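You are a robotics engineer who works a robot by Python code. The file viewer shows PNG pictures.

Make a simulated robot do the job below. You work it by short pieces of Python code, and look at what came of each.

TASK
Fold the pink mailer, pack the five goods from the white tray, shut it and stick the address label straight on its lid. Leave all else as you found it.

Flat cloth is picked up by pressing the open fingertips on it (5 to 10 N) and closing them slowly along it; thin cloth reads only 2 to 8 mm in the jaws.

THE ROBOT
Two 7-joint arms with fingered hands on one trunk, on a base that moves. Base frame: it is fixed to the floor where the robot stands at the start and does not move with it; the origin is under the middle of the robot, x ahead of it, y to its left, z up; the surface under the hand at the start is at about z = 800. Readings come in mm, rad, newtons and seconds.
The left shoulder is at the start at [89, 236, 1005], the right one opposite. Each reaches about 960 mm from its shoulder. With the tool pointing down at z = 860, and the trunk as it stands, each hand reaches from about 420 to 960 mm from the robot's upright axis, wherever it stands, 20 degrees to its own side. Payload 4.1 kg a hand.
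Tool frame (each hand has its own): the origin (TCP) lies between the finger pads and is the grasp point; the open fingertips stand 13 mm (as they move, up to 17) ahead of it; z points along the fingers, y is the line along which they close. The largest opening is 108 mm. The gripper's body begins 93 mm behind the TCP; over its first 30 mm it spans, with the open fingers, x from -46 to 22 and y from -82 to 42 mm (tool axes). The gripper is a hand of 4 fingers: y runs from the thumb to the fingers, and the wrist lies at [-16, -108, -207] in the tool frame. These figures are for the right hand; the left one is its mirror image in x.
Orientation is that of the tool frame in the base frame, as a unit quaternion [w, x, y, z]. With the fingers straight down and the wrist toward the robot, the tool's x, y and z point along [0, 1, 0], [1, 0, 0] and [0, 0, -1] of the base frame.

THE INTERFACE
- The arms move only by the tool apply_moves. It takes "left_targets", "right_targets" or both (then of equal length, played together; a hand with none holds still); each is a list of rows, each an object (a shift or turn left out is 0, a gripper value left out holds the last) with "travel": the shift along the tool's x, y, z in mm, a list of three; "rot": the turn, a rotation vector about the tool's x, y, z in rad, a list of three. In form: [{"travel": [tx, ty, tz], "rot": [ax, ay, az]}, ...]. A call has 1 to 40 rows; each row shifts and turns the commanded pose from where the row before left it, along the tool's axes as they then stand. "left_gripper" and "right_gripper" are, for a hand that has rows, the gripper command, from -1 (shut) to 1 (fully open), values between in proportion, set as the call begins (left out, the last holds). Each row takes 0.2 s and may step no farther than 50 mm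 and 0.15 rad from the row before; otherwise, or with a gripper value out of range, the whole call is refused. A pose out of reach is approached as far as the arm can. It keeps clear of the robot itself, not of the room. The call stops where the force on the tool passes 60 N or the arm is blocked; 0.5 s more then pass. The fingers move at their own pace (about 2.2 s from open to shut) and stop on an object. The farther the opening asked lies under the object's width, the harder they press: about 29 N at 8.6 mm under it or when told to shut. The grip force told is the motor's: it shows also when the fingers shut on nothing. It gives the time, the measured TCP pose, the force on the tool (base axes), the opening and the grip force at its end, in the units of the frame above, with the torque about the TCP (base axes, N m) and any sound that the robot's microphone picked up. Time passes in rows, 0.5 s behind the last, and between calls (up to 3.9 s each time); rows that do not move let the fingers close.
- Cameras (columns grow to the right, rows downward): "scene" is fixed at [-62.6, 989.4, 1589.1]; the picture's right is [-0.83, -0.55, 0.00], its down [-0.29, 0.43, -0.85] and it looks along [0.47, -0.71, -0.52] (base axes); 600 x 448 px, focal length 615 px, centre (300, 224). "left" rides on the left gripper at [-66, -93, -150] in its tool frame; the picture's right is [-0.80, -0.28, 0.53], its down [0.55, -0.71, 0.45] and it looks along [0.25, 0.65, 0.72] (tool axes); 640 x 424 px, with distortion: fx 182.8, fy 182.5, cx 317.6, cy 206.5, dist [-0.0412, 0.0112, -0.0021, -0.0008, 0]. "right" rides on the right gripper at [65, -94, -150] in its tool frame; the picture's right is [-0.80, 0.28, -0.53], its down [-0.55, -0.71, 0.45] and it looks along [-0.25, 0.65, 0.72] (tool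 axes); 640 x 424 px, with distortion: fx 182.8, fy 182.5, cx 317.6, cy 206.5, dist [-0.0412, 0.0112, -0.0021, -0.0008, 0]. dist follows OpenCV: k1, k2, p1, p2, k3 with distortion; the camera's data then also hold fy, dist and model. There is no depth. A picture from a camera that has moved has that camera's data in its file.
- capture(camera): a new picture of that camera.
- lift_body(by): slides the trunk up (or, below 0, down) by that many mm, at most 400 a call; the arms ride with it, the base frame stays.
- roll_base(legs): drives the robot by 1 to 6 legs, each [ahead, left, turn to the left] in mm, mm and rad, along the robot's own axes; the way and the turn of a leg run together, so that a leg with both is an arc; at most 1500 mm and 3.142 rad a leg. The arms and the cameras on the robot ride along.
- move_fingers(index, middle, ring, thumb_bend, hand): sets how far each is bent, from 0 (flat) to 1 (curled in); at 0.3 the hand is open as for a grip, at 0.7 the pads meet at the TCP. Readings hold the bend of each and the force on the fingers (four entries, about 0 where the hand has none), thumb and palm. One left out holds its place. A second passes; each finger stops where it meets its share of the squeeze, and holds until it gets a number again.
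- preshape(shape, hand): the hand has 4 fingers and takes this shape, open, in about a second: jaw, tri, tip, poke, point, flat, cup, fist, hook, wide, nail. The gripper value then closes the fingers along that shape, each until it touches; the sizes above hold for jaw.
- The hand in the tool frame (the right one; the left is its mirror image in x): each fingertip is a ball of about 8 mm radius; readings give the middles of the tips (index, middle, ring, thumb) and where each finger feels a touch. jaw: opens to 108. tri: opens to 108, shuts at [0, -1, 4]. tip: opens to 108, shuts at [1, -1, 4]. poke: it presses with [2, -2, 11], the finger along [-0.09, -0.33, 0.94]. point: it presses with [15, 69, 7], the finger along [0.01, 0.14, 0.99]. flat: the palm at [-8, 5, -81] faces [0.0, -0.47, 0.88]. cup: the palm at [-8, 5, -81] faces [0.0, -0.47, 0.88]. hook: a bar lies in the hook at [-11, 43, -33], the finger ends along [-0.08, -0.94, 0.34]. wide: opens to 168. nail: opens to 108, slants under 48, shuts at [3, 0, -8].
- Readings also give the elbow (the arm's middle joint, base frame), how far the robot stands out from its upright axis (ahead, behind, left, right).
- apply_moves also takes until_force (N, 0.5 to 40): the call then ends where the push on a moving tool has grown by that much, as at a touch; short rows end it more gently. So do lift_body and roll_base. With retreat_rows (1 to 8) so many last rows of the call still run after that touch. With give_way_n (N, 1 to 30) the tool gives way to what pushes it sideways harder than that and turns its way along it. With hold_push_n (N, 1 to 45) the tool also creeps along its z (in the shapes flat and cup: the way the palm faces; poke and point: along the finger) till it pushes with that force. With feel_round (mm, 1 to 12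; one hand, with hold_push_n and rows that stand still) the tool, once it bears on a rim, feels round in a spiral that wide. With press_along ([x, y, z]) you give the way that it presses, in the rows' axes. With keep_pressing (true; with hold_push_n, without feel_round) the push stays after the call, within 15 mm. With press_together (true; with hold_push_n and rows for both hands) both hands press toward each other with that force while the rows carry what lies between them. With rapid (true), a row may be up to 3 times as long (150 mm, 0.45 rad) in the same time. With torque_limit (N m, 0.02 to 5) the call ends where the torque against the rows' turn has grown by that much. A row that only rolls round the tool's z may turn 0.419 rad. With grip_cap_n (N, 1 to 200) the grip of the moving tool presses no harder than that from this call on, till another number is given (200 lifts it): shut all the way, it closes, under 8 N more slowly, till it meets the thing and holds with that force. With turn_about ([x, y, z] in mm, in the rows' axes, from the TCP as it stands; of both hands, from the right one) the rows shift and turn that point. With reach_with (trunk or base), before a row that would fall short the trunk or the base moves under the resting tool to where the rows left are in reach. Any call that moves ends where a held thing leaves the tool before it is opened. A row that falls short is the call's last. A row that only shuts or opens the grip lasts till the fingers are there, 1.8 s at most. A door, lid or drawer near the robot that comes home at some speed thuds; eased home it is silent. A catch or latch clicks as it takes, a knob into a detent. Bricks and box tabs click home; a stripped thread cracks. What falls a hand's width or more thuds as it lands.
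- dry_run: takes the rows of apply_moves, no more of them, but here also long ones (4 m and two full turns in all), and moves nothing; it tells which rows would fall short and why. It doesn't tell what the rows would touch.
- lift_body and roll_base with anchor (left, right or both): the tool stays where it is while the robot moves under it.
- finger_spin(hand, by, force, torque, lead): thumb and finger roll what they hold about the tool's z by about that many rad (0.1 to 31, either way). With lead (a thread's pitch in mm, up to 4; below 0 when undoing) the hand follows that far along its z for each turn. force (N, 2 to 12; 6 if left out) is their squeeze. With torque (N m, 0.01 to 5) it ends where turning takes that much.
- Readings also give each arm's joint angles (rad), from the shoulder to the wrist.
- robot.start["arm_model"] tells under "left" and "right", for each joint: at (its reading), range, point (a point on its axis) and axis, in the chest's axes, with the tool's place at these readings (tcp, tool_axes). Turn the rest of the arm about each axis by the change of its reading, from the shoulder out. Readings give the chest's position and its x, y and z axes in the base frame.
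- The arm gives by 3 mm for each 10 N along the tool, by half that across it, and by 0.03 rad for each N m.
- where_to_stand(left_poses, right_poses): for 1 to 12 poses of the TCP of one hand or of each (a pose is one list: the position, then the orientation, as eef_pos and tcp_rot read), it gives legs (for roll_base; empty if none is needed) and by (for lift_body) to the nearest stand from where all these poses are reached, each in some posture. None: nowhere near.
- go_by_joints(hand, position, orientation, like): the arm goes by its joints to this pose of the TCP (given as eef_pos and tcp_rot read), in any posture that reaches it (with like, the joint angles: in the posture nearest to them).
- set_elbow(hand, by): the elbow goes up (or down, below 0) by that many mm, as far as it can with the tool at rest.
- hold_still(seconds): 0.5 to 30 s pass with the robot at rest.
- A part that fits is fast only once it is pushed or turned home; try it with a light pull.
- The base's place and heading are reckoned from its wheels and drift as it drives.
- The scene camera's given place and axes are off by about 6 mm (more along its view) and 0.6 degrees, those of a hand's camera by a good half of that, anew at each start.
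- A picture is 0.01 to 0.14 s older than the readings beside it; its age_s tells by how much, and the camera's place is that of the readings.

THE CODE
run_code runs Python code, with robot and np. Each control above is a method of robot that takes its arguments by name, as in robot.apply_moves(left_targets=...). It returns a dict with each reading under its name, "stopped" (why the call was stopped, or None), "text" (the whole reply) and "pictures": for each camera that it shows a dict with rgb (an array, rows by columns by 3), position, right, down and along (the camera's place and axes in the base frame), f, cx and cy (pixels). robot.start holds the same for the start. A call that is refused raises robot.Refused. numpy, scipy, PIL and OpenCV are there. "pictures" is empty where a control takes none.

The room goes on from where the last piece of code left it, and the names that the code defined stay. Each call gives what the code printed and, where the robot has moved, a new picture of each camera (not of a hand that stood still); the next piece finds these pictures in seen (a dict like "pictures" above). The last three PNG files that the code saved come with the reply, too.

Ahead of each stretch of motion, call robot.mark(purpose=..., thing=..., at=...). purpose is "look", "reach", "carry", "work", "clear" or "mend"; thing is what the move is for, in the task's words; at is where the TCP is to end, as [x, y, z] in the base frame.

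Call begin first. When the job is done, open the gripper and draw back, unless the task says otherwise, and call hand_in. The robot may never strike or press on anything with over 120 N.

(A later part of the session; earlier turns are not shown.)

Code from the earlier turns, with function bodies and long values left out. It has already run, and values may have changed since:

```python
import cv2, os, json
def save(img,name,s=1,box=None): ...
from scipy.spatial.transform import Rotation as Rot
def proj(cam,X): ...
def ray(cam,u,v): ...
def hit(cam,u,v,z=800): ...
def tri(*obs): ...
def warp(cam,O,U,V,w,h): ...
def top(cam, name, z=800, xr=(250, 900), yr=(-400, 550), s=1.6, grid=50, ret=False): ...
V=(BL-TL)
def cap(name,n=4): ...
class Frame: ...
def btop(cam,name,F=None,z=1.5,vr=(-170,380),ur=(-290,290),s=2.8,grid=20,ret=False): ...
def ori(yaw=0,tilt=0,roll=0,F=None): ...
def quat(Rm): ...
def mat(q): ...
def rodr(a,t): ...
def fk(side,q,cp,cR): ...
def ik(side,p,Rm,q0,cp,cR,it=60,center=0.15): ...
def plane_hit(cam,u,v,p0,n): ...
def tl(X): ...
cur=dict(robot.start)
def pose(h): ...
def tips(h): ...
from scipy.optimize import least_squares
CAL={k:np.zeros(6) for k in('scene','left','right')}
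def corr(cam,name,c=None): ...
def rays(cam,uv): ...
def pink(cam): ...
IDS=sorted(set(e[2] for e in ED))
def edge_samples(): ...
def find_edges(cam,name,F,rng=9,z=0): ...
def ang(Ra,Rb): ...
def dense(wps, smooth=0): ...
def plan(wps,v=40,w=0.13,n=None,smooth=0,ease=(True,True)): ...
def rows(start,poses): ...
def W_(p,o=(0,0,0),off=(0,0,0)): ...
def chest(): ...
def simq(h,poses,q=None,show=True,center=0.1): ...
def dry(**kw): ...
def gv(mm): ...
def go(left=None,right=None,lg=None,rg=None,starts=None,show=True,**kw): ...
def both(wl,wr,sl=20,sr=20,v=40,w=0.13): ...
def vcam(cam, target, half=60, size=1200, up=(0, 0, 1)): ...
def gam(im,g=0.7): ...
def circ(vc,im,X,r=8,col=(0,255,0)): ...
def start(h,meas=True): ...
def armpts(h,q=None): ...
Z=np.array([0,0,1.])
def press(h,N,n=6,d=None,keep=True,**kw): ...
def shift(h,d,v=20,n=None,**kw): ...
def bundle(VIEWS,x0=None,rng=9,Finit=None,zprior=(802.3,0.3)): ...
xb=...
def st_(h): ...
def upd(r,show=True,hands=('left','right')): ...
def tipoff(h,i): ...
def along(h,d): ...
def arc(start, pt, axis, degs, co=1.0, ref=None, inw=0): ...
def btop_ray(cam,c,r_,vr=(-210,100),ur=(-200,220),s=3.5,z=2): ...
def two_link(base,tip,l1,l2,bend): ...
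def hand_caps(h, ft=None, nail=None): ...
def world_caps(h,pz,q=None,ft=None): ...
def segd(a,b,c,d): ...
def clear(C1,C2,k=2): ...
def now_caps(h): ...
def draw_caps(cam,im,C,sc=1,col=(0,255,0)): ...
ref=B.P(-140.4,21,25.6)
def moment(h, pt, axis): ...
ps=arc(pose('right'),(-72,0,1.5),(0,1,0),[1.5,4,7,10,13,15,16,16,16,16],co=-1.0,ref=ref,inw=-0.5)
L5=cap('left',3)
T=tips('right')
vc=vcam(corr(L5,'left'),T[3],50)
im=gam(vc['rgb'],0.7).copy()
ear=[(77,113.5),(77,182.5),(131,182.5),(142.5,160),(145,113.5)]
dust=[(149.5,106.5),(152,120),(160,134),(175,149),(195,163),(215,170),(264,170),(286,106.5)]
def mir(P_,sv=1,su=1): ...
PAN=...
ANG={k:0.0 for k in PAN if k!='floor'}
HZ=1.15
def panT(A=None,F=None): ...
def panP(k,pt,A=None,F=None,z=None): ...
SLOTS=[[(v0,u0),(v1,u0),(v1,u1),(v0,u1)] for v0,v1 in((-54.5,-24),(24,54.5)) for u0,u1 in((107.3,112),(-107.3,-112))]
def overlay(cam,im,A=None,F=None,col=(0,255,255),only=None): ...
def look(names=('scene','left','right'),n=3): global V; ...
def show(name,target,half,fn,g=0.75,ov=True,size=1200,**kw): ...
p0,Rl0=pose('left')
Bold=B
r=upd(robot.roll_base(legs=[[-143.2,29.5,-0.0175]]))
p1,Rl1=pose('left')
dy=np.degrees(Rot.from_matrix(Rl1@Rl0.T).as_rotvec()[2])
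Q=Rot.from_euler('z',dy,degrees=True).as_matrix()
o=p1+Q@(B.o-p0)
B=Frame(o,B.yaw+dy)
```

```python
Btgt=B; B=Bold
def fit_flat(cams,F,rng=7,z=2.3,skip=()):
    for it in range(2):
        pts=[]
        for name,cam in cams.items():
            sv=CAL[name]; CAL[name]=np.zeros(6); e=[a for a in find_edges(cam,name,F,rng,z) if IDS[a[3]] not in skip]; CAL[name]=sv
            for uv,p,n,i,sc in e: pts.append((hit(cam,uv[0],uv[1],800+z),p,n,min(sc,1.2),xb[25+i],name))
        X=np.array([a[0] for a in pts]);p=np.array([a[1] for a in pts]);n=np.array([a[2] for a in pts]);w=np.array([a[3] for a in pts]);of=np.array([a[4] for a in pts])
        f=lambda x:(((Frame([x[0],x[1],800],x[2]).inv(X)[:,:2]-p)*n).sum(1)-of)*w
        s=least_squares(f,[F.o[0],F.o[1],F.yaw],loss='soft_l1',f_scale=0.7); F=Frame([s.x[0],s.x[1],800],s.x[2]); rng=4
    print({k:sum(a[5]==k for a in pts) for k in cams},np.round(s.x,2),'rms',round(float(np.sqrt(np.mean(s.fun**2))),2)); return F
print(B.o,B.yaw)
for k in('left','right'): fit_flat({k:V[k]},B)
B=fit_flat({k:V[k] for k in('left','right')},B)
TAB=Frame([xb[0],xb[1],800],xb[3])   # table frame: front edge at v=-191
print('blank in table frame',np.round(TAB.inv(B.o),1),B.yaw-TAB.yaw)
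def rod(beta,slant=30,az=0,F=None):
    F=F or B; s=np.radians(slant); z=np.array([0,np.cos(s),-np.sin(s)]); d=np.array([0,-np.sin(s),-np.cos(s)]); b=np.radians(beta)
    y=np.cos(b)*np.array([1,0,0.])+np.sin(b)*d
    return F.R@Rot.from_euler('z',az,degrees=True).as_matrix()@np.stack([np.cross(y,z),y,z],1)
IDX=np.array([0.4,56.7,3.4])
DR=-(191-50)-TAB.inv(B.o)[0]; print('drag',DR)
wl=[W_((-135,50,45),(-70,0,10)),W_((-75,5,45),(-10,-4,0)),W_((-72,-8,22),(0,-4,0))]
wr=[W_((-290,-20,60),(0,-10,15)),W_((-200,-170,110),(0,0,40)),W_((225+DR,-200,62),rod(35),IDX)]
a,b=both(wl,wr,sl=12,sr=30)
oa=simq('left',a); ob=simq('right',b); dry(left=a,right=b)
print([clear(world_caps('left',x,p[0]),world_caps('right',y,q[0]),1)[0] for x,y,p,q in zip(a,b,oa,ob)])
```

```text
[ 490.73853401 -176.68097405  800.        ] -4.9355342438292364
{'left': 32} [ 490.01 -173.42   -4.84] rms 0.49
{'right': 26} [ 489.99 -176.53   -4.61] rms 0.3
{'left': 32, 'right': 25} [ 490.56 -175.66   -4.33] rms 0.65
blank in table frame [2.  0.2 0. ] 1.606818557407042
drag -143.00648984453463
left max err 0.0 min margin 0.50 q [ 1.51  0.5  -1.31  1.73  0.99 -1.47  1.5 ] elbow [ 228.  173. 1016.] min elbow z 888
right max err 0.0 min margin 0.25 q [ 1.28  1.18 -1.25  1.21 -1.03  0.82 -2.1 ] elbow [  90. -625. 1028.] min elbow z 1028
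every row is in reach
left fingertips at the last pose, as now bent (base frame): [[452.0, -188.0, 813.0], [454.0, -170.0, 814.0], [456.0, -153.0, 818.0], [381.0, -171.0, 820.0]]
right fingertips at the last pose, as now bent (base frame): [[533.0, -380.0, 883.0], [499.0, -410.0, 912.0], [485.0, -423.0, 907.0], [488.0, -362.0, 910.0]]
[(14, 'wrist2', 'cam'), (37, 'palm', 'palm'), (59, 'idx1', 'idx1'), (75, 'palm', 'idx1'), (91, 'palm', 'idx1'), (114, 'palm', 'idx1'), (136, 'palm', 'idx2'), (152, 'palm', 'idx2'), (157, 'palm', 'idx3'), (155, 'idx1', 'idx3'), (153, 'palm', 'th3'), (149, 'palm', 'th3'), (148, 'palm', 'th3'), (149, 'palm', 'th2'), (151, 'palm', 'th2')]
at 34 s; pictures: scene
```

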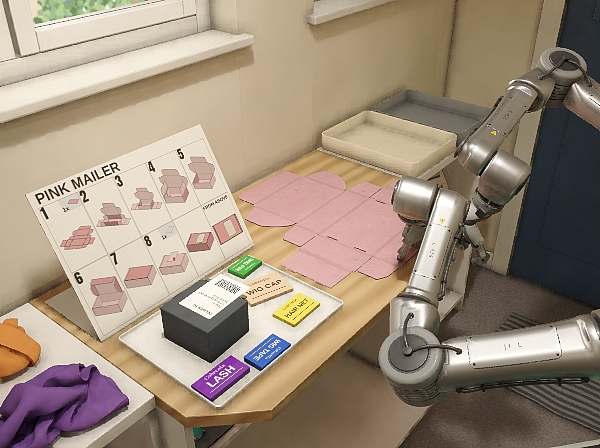

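```python
wl=[W_((-135,50,45),(-70,0,10)),W_((-75,-15,45),(-25,-4,0)),W_((-70,-28,24),(-15,-4,0))]
wr=[W_((-290,-20,60),(0,-10,15)),W_((-200,-170,110),(0,0,40)),W_((225+DR,-200,62),rod(42),IDX)]
a,b=both(wl,wr,sl=12,sr=30)
oa=simq('left',a); ob=simq('right',b); dry(left=a,right=b)
robot.mark(purpose='mend',thing='pink mailer',at=list(np.round(a[-1][0])))
r=go(a,b,lg=84,rg=108)
r=upd(robot.move_fingers(index=0.2,middle=0.2,ring=0.27,hand='left'),hands=['left']); print(cur['left_fingertips'],cur['left_bend']); print(np.round(B.inv(tips('left')),1))
```

```text
left max err 0.0 min margin 0.50 q [ 1.47  0.48 -1.24  1.7   0.99 -1.38  1.22] elbow [228. 171. 998.] min elbow z 888
right max err 0.0 min margin 0.24 q [ 1.34  1.16 -1.3   1.16 -1.04  0.9  -1.98] elbow [ 100. -615. 1040.] min elbow z 1040
every row is in reach
left fingertips at the last pose, as now bent (base frame): [[449.0, -216.0, 816.0], [456.0, -200.0, 816.0], [462.0, -184.0, 820.0], [385.0, -181.0, 823.0]]
right fingertips at the last pose, as now bent (base frame): [[536.0, -379.0, 886.0], [503.0, -407.0, 918.0], [488.0, -419.0, 914.0], [495.0, -359.0, 917.0]]
t 38.5 stopped: None | 
  left box [-69.9 -25.8  22.2] F [ 0.1 -0.2  0. ] w 85.3 g 0.0 ff [0.1, 0.1, 0.0, 0.0, 0.0, 0.0]
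  right box [  41.1 -182.    96.9] F [-0.3 -0.5  0.2] w 105.4 g 0.0 ff [0.1, 0.0, 0.0, 0.0, 0.0, 0.0]
  tips [[-24.7, -46.4, 13.7], [-116.6, -7.5, 22.5]] touch None [] mean [0. 0. 0.]
  tips [[86.2, -199.4, 60.3], [-9.5, -162.9, 126.2]] touch None [] mean [0. 0. 0.]
   left rows 15 meas-aim [ 0.1  2.2 -1.8] deg 0.31
   right rows 15 meas-aim [1.5 2.2 0.6] deg 0.25
t 39.6 stopped: None | 
  left box [-69.6 -27.5  22.2] F [0.7 0.4 0.3] w 109.5 g 0.1 ff [0.0, 0.1, 0.0, 0.0, 0.0, 0.1]
  tips [[-1.0, -55.0, 17.6], [-116.2, -9.1, 22.4]] touch None [] mean [0.23 0.2  0.2 ]
[[-8.9, 73.5, -0.7], [10.2, 80.8, 1.4], [27.4, 67.0, -0.9], [5.7, -49.7, 3.4]] [0.22, 0.2, 0.27, 0.35]
[[  -1.   -55.    17.6]
 [  10.8  -38.4   15. ]
 [   2.1  -18.3   18.3]
 [-116.2   -9.1   22.4]]
at 40 s; pictures: scene, right, left
```

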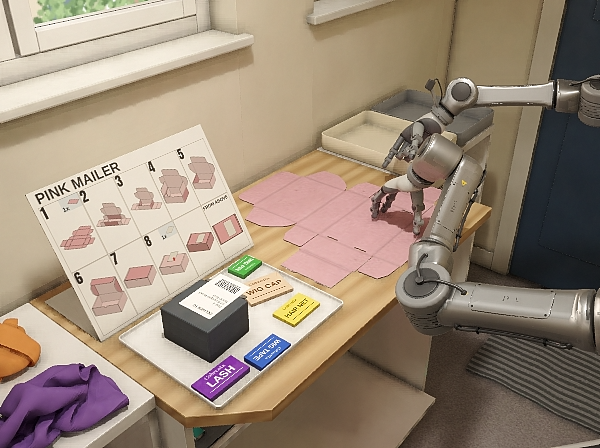

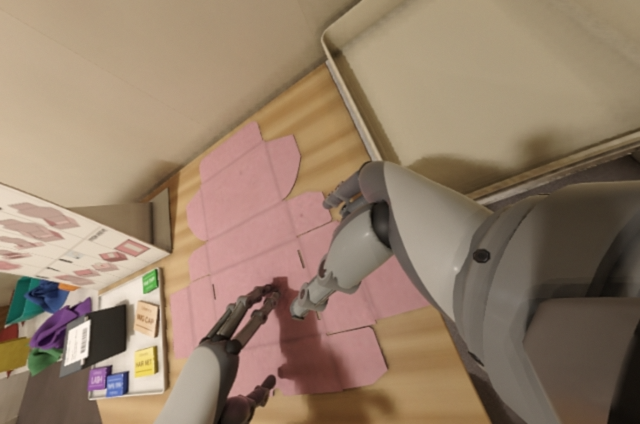

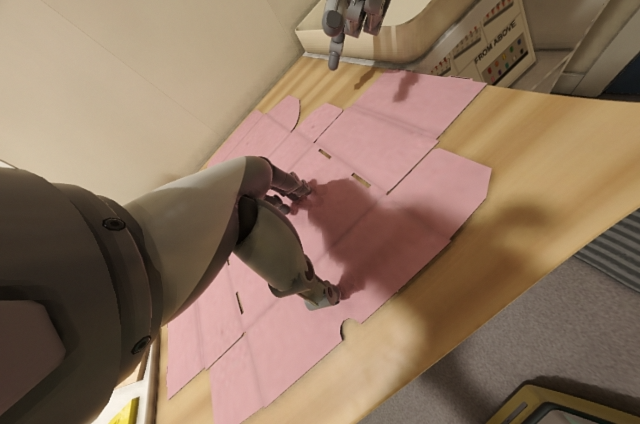

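```python
r=shift('left',(0,0,-8),v=2.5,until_force=4)
r=press('left',10,4,keep=False); print(np.round(B.inv(tips('left')),1))
tv=TAB.R[:,0]; tu=TAB.R[:,1]
robot.mark(purpose='carry',thing='pink mailer',at=list(np.round(pose('left')[0]+tv*DR)))
p,Rm=pose('left'); pD0,RD0=p,Rm
ps=[(p-tv*d+tu*d*0.03,Rm) for d in(3,9,18,28,35)]
r=go(left=ps,hold_push_n=10,press_along=along('left',-Z))
look(('right','left'),2)
Bn=fit_flat({k:V[k] for k in('right',)},Frame(B.o-tv*32,B.yaw)); print(TAB.inv(Bn.o))
vb=show('right',(30,0,0),300,'b.png',F=Bn)
```

```text
t 40.9 stopped: None | 
  left box [-70.2 -27.5  15.8] F [-0.8 -0.1  2.9] w 108.9 g 1.1 ff [0.0, 2.7, 0.1, 0.1, 0.0, 0.1]
  tips [[-1.6, -55.1, 11.8], [-116.8, -9.1, 15.6]] touch [None, [12.0, 86.3, 8.2], None, None] [[15.6, -38.1, 2.2]] mean [0. 0. 0.]
   left rows 4 meas-aim [-0.6 -0.   1.6] deg 0.51
t 42.2 stopped: None | 
  left box [-69.2 -27.   12.8] F [-1.6  1.2  6.4] w 108.9 g 3.3 ff [0.1, 5.5, 0.0, 0.1, 1.3, 0.0]
  tips [[-0.5, -54.5, 9.7], [-115.9, -8.7, 12.0]] touch [None, [9.7, 86.2, 5.8], None, [1.3, -55.9, 11.8]] [[16.2, -39.7, 2.7], [-123.4, -11.2, 3.9]] mean [-1.6   0.2   7.65]
   left rows 4 meas-aim [ 1.   0.5 -3. ] deg 0.74
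[[  -0.5  -54.5    9.7]
 [  11.6  -38.7    9.4]
 [   2.5  -17.8   10.4]
 [-115.9   -8.7   12. ]]
t 43.0 stopped: stopped in row 2 (left hand): the held thing left the tool; the commanded pose is now the measured one | 
  left box [-68.8 -26.8  16.7] F [ 0.8 -0.4  4.5] w 108.8 g 2.3 ff [0.0, 4.6, 0.0, 0.0, 0.0, 0.0]
  tips [[-0.1, -54.3, 14.8], [-115.5, -8.5, 15.0]] touch [None, [10.5, 84.4, 10.2], None, None] [[15.1, -38.2, 3.7]] mean [0. 0. 0.]
   left rows 5 meas-aim [35.3 -1.8  3.9] deg 0.97
Traceback (most recent call last):
  File "code36", line 10, in <module>
    Bn=fit_flat({k:V[k] for k in('right',)},Frame(B.o-tv*32,B.yaw)); print(TAB.inv(Bn.o))
  File "code34", line 11, in fit_flat
    s=least_squares(f,[F.o[0],F.o[1],F.yaw],loss='soft_l1',f_scale=0.7); F=Frame([s.x[0],s.x[1],800],s.x[2]); rng=4
  File "code34", line 10, in <lambda>
    f=lambda x:(((Frame([x[0],x[1],800],x[2]).inv(X)[:,:2]-p)*n).sum(1)-of)*w
                  ~~~~~~~~~~~~~~~~~~~~~~~~~~~~~~~^^^
  File "code6", line 6, in inv
    def inv(s,X): return (np.asarray(X,float)-s.o)@s.R
                          ~~~~~~~~~~~~~~~~~~~^~~~
ValueError: operands could not be broadcast together with shapes (0,) (3,)
at 43 s; pictures: scene, left
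```

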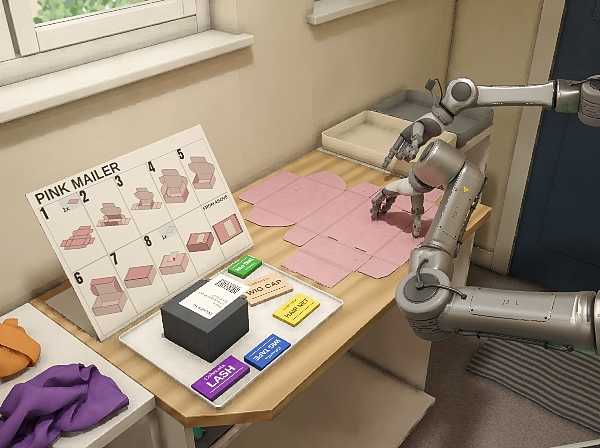

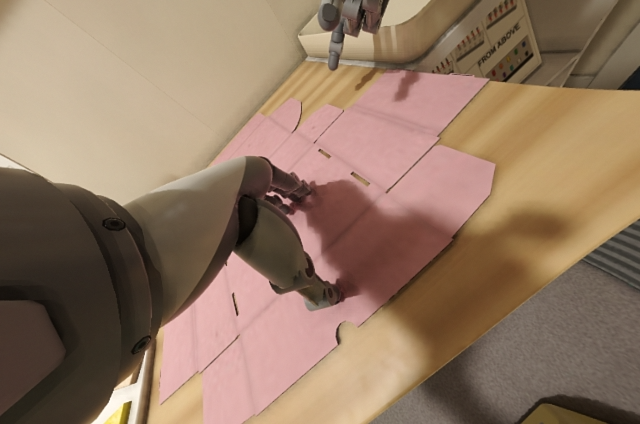

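```python
look(('right','left','scene'),3)
T=tips('left'); print(cur['left_fingertips'],cur['left_bend'])
va=show('right',(-10,-35,30),70,'a.png',ov=False); vb=show('scene',(-30,-35,50),110,'b.png',ov=False); vc=show('left',(-5,-35,20),60,'c.png',ov=False)
```

```text
[[-8.9, 73.5, -0.7], [10.4, 79.0, 3.4], [27.4, 67.0, -0.9], [5.7, -49.7, 3.4]] [0.22, 0.2, 0.27, 0.32]
at 43 s; pictures: a.png, b.png, c.png
```

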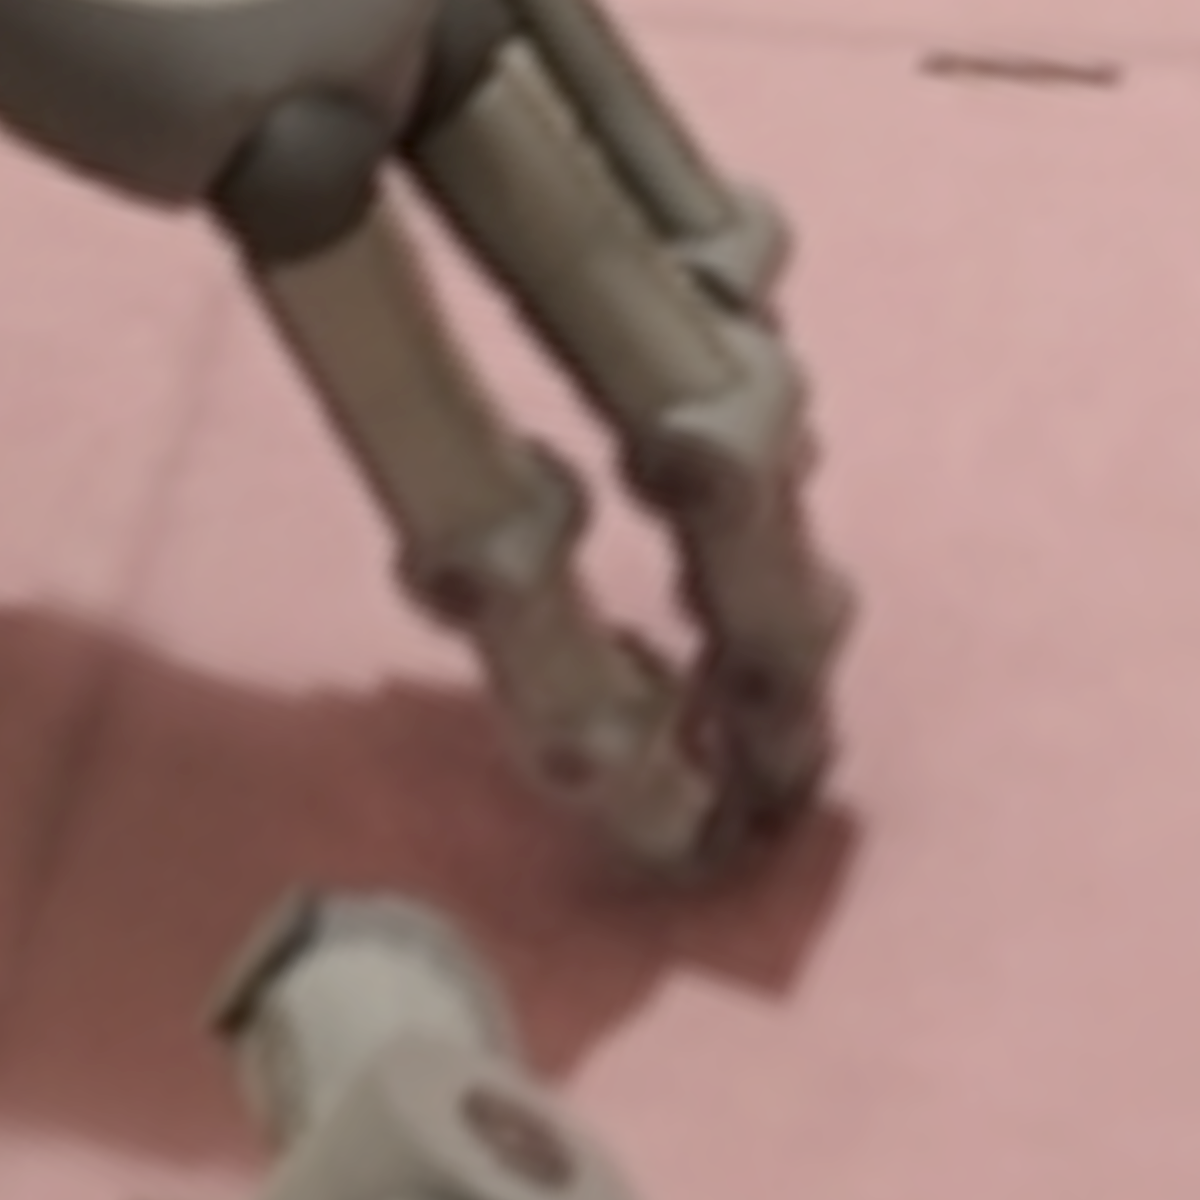

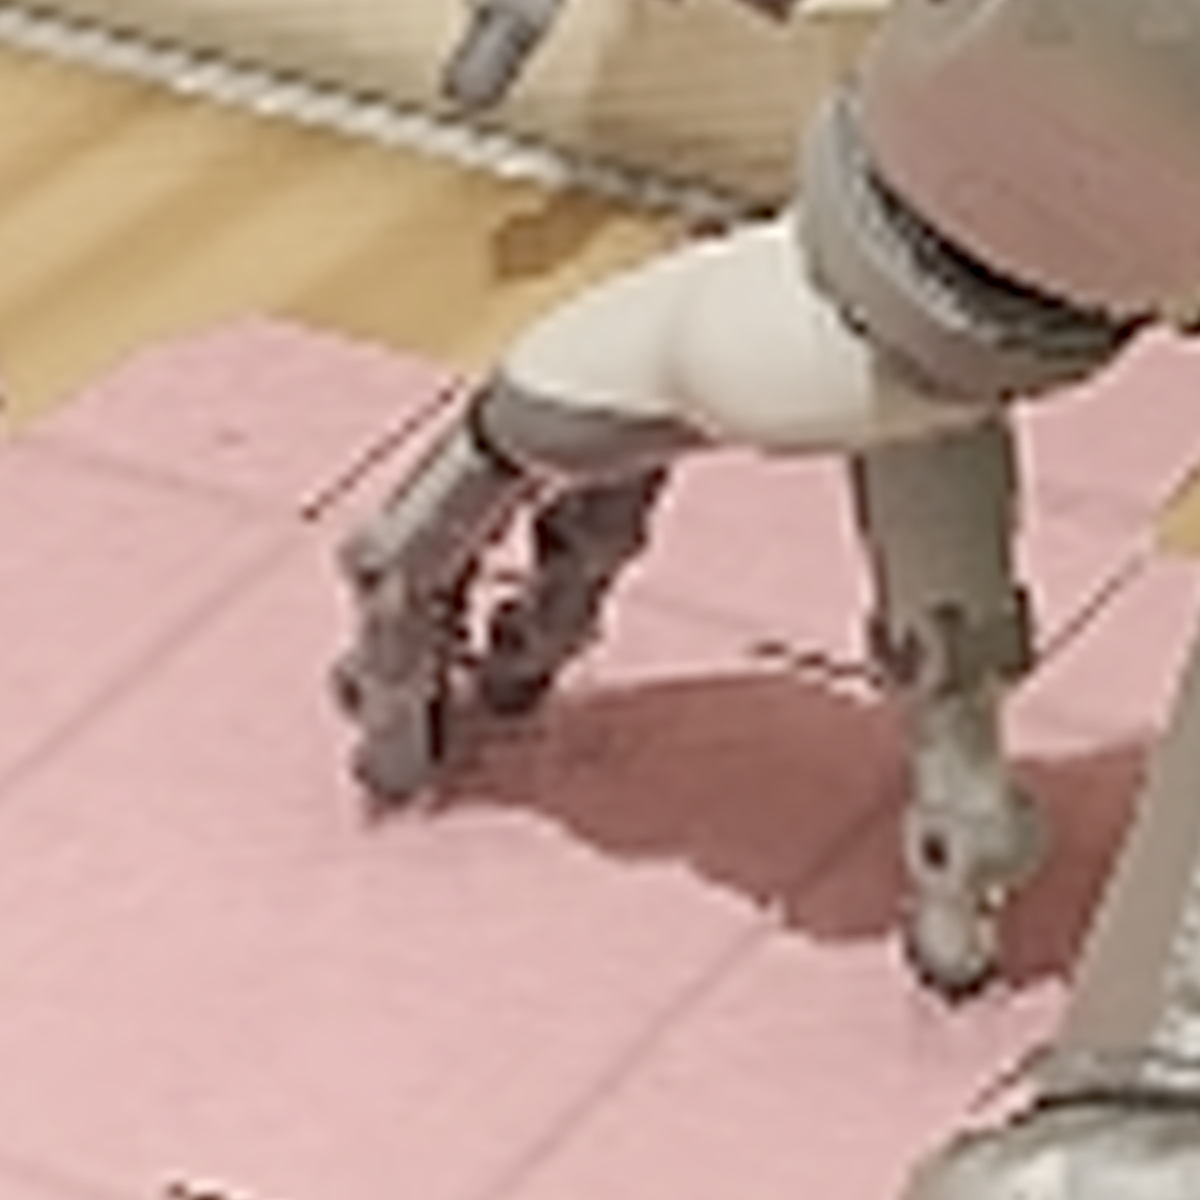

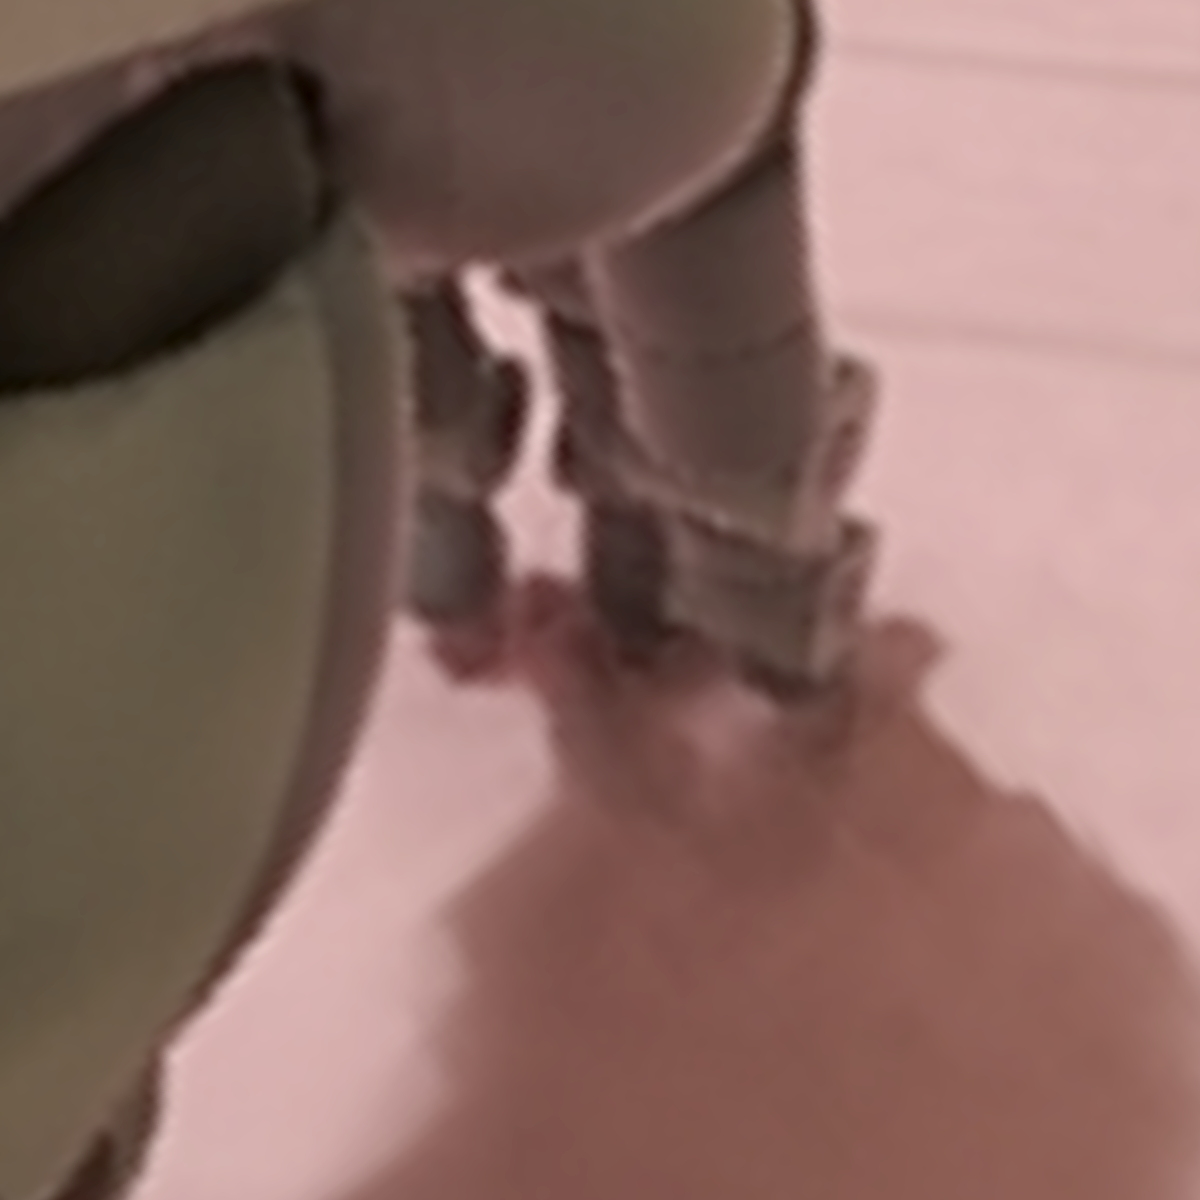

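```python
robot.mark(purpose='mend',thing='pink mailer',at=list(np.round(B.P(-88,-24,20))))
r=upd(robot.move_fingers(index=0.06,middle=0.04,ring=0.04,thumb_bend=0.5,hand='left'),hands=['left']); print(cur['left_fingertips'],cur['left_bend']); print(np.round(B.inv(tips('left')),1))
look(('right','scene'),2); va=show('right',(10,-35,30),90,'a.png',ov=False); vb=show('scene',(-20,-35,50),130,'b.png',ov=False)
```

```text
t 44.2 stopped: None | 
  left box [-69.3 -27.6  14.3] F [-0.7 -0.3  0.3] w 114.6 g 0.8 ff [0.0, 0.0, 0.1, 0.0, 0.3, 0.0]
  tips [[11.6, -60.8, 19.5], [-108.0, -12.8, 13.0]] touch [None, None, None, [4.0, -40.3, 11.7]] [[-107.7, -13.2, 4.8]] mean [ 0.07 -0.08  1.64]
[[-11.2, 86.3, -10.0], [11.4, 108.2, -12.8], [33.8, 101.4, -20.9], [4.4, -41.1, 3.6]] [0.12, 0.04, 0.04, 0.0]
[[  11.6  -60.8   19.5]
 [  38.7  -44.6   21.3]
 [  38.3  -21.4   29.9]
 [-108.   -12.8   13. ]]
at 44 s; pictures: scene, left, a.png, b.png
```

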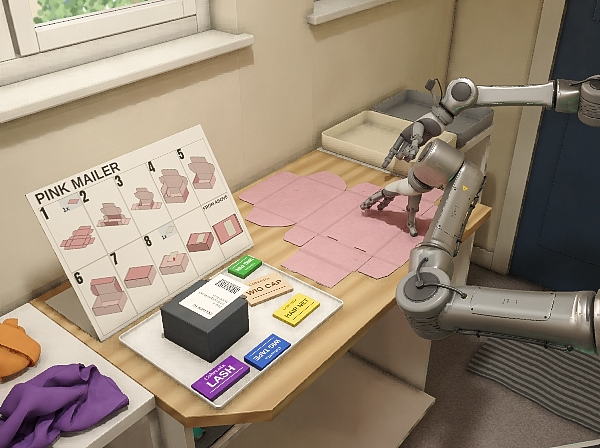

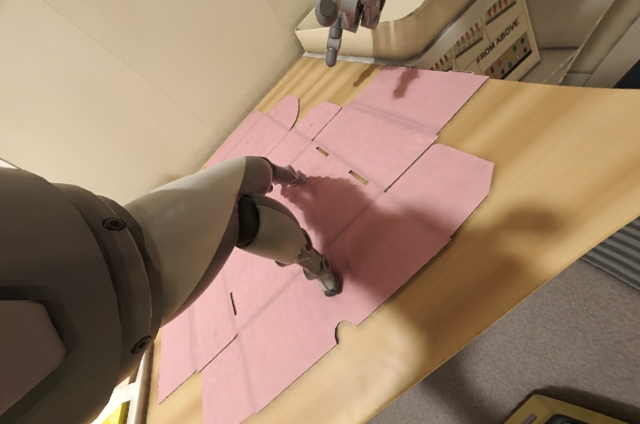

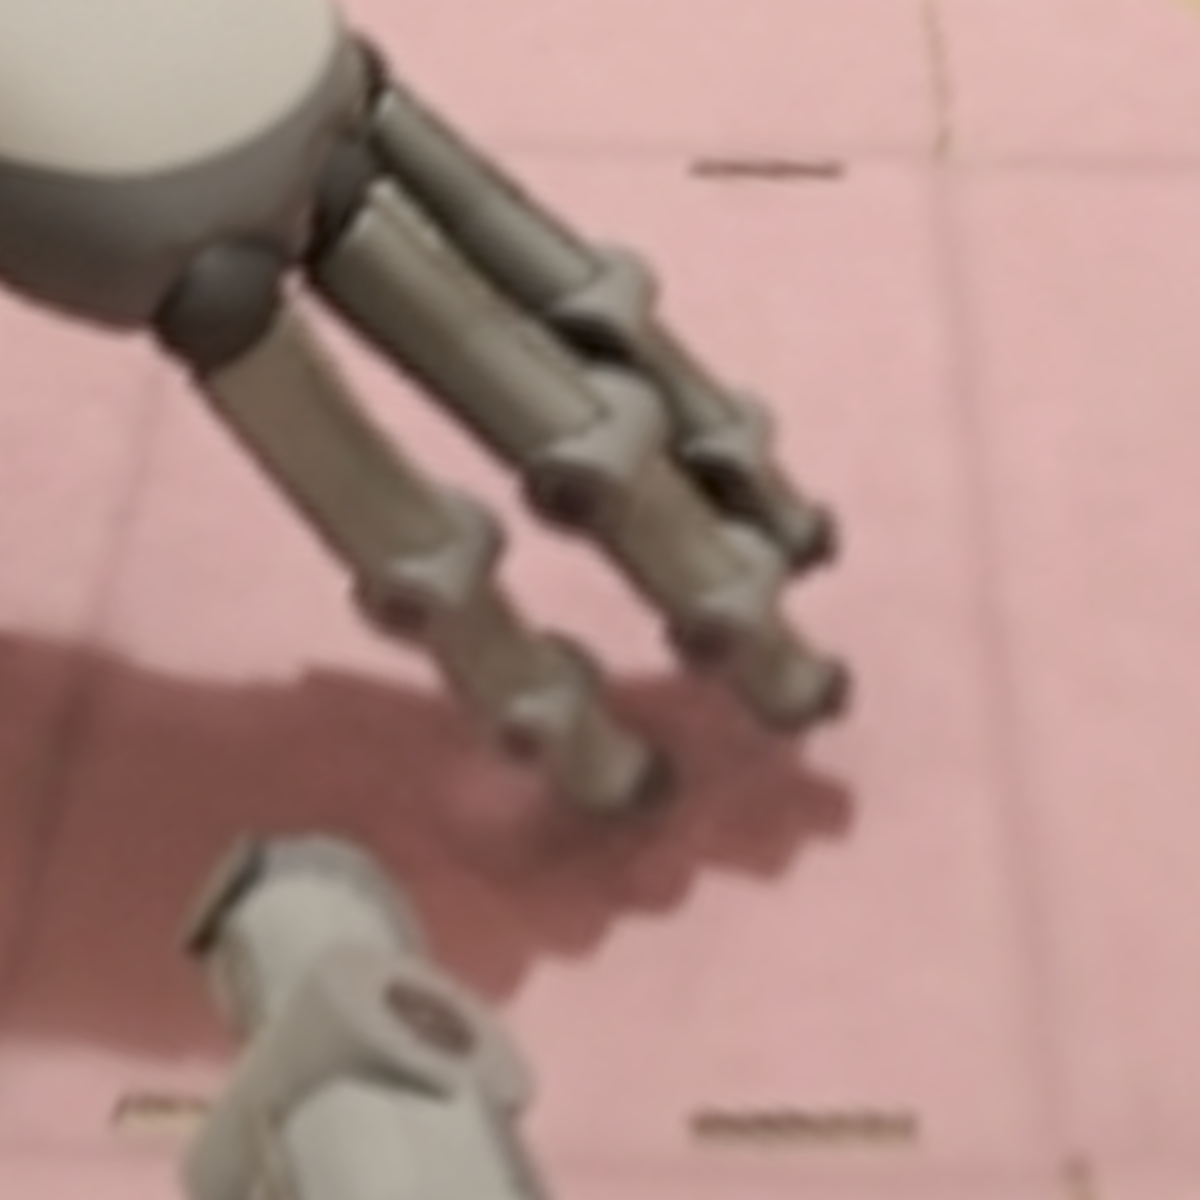

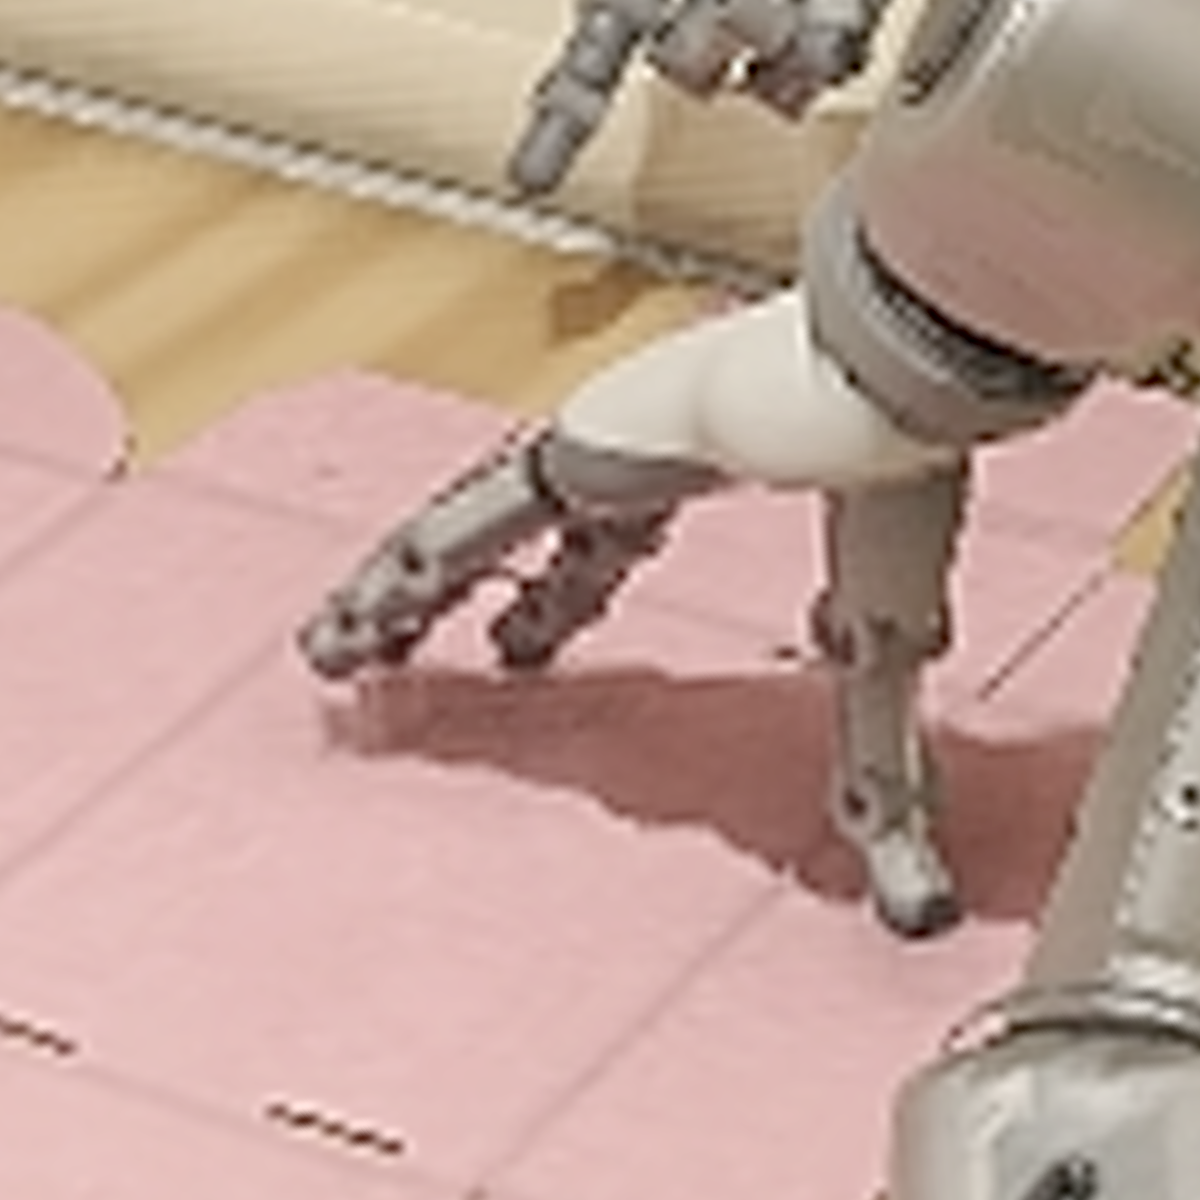

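```python
OHB=(-15,-13,-9); offm=tipoff('left',1)
ps=plan([pose('left'),W_((28,-42,26),(-15,-8,-4),offm),W_((18,-38,17),OHB,offm)],v=12,w=0.06,smooth=4)
r=go(left=ps); print(cur['left_fingertips'],cur['left_bend']); print(np.round(B.inv(tips('left')),1))
r=press('left',9,7,keep=False); print(cur['left_fingertips']); print(np.round(B.inv(tips('left')),1))
```

```text
t 45.4 stopped: None | 
  left box [-89.9 -18.5  31. ] F [-0.2  0.1 -0.6] w 121.9 g 0.1 ff [0.1, 0.0, 0.0, 0.0, 0.0, 0.1]
  tips [[3.5, -55.9, 30.1], [-124.4, -5.3, 32.8]] touch None [] mean [0. 0. 0.]
   left rows 4 meas-aim [-0.9  0.6  0.5] deg 0.31
[[-12.0, 98.0, -19.4], [10.6, 109.8, -15.7], [33.8, 101.4, -20.9], [3.6, -36.3, 5.8]] [0.04, 0.04, 0.04, 0.28]
[[   3.5  -55.9   30.1]
 [  19.3  -38.    20.5]
 [  18.6  -13.    23.7]
 [-124.4   -5.3   32.8]]
t 47.3 stopped: None | 
  left box [-88.5 -18.1  17.4] F [-1.8 -0.4  7.6] w 121.9 g 4.1 ff [0.0, 8.1, 0.1, 0.0, 0.0, 0.0]
  tips [[4.7, -55.9, 18.9], [-123.0, -4.7, 18.3]] touch [None, [12.0, 110.0, -10.5], None, None] [[20.1, -37.4, 4.1]] mean [-1.14 -0.16  3.5 ]
   left rows 7 meas-aim [  1.4   0.4 -13.6] deg 1.4
[[-12.0, 98.0, -19.4], [10.6, 109.8, -15.7], [33.8, 101.4, -20.9], [3.6, -36.3, 5.8]]
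[[   4.7  -55.9   18.9]
 [  20.8  -38.2    9.4]
 [  20.1  -13.1   12.3]
 [-123.    -4.7   18.3]]
at 47 s; pictures: scene, left
```

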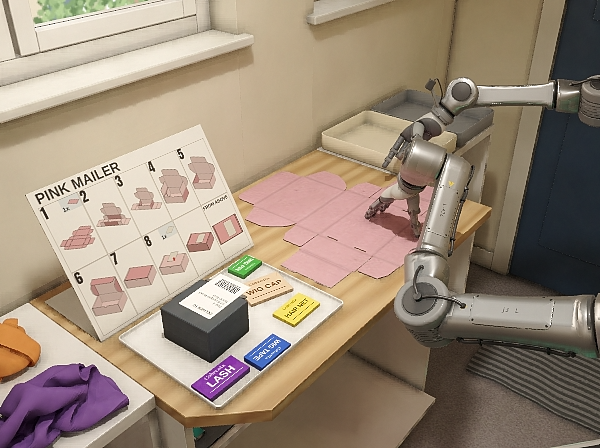

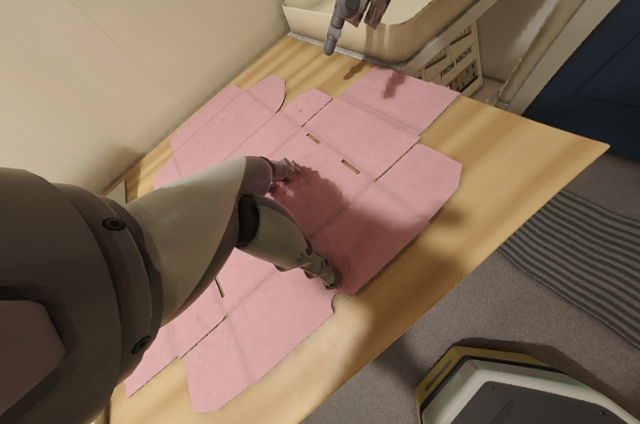

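```python
robot.mark(purpose='carry',thing='pink mailer',at=list(np.round(pose('left')[0]+tv*DR)))
p,Rm=pose('left'); pD0,RD0=p,Rm
ps=[(p-tv*d+tu*d*0.03,Rm) for d in(3,9,18,28,35)]
r=go(left=ps,hold_push_n=7,press_along=along('left',-Z))
look(('right',),2)
d=pose('left')[0]-pD0; d[2]=0
vb=show('right',(30,0,0),300,'b.png',F=Frame(B.o+d,B.yaw))
```

```text
t 48.8 stopped: None | 
  left box [-122.8  -17.5   14.9] F [0.7 0.2 5.8] w 121.9 g 3.1 ff [0.1, 5.9, 0.0, 0.0, 0.0, 0.0]
  tips [[-29.4, -54.8, 16.5], [-157.3, -4.3, 15.8]] touch [None, [11.2, 112.1, -11.4], None, None] [[-12.1, -37.6, 2.3]] mean [0. 0. 0.]
   left rows 5 meas-aim [ 0.7 -1.4 -2.5] deg 0.28
at 49 s; pictures: scene, left, b.png
```

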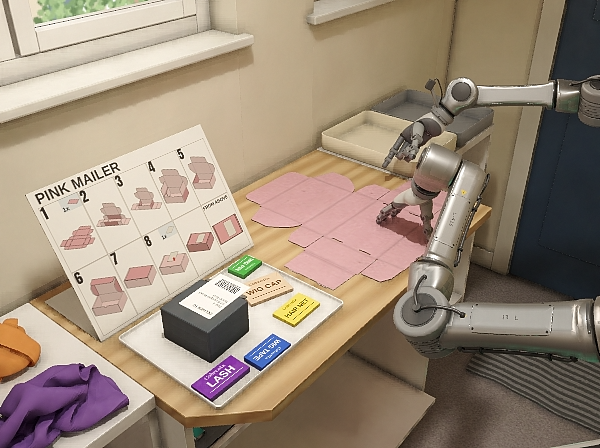

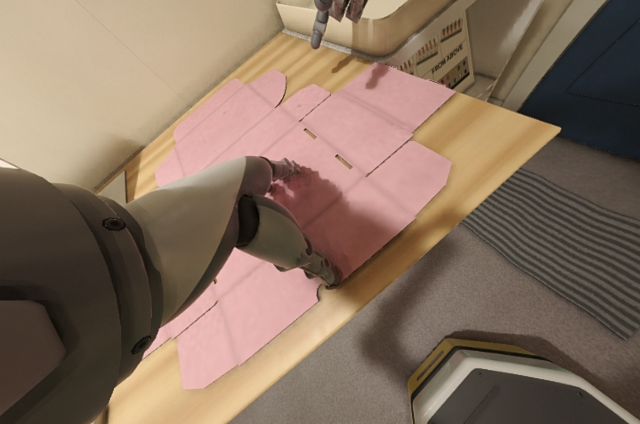

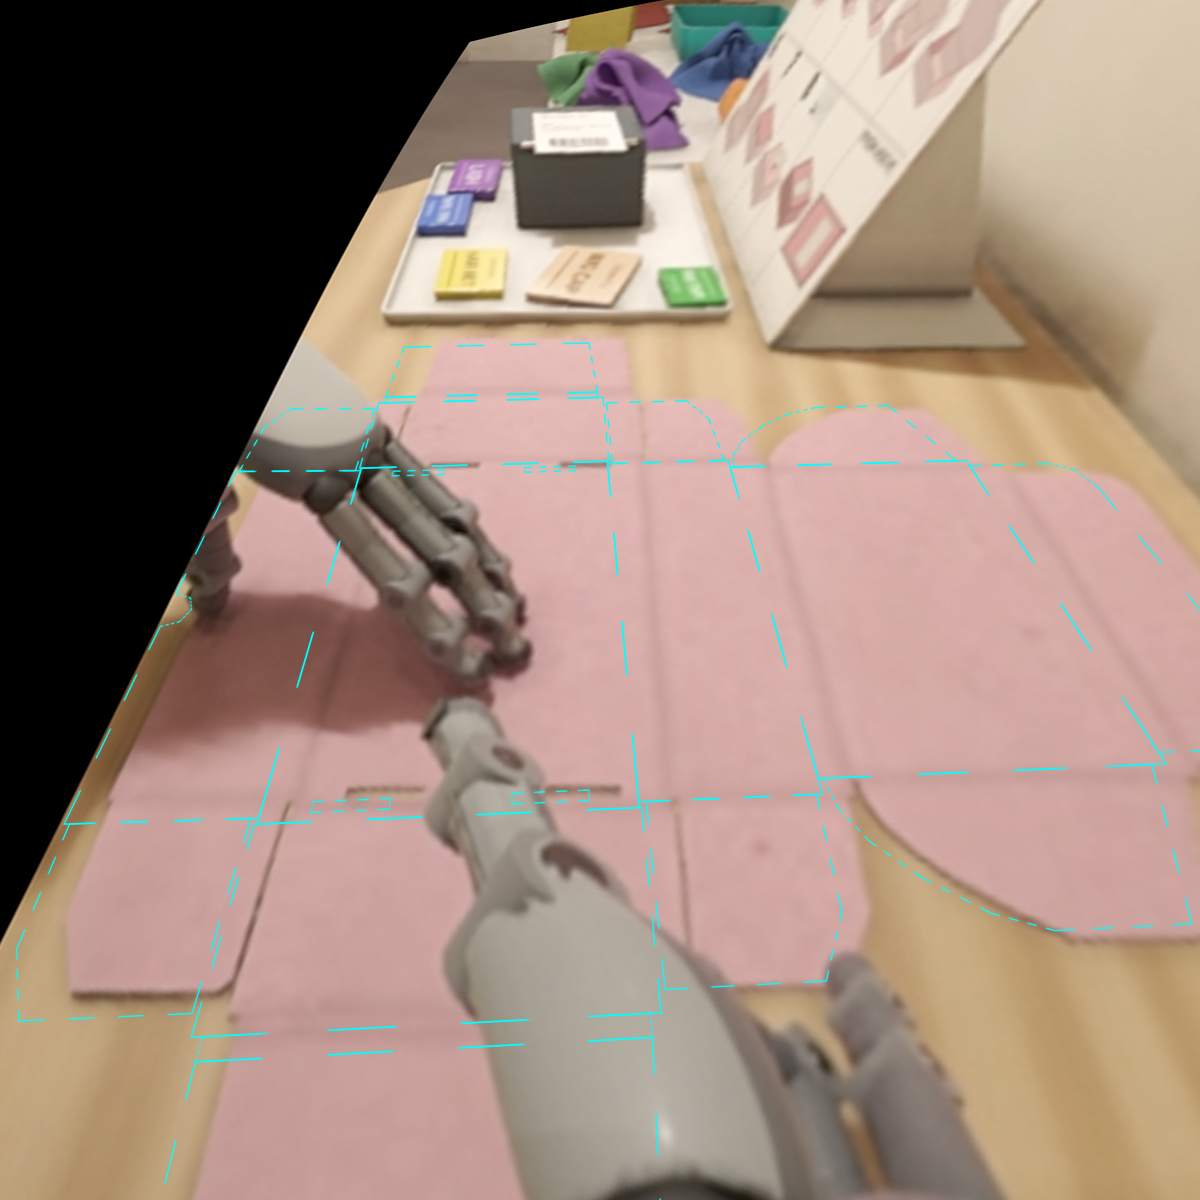

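```python
B0=B
B=fit_flat({'right':V['right']},Frame(B0.o-tv*20+tu*3,B0.yaw-1.5)); print(np.round(TAB.inv(B.o),1),B.yaw-TAB.yaw)
r=press('left',14,3,keep=False)
p,Rm=pose('left')
ps=[(p-tv*d,Rm) for d in(2,6,12,19,26,33,40,45)]
r=go(left=ps,hold_push_n=14,press_along=along('left',-Z))
look(('right',),2)
d=pose('left')[0]-p; d[2]=0
vb=show('right',(30,0,0),300,'b.png',F=Frame(B.o+d,B.yaw))
```

```text
{'right': 71} [ 472.69 -172.02   -6.23] rms 0.74
[-16.1   2.    0. ] -0.2931003719871814
t 49.9 stopped: None | 
  left box [-104.2  -22.9   13.7] F [ 0.6  0.8 13.3] w 121.7 g 5.8 ff [0.1, 11.1, 0.4, 0.0, 0.9, 0.0]
  tips [[-9.7, -57.4, 16.8], [-137.9, -10.9, 13.6]] touch [None, [12.2, 111.3, -11.9], [33.9, 100.7, -13.6], [5.1, -34.0, 13.9]] [[6.8, -38.3, 3.3], [2.1, -14.6, 3.4], [-138.3, -10.9, 5.5]] mean [ 0.42 -0.75 10.37]
   left rows 3 meas-aim [-0.2  0.3 -1.2] deg 0.91
t 52.1 stopped: stopped in row 8 (left hand): the held thing left the tool; the commanded pose is now the measured one | 
  left box [-142.2  -23.3   14.6] F [ 0.3 -1.9  6.3] w 111.0 g 3.5 ff [0.0, 6.6, 0.0, 0.0, 0.1, 0.0]
  tips [[-47.9, -57.7, 21.0], [-166.8, -15.5, 12.3]] touch [None, [15.2, 104.9, -5.6], None, None] [[-37.4, -35.0, 2.2]] mean [0. 0. 0.]
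   left rows 8 meas-aim [ 7.  -0.2  0.9] deg 1.89
at 52 s; pictures: scene, left, b.png
```

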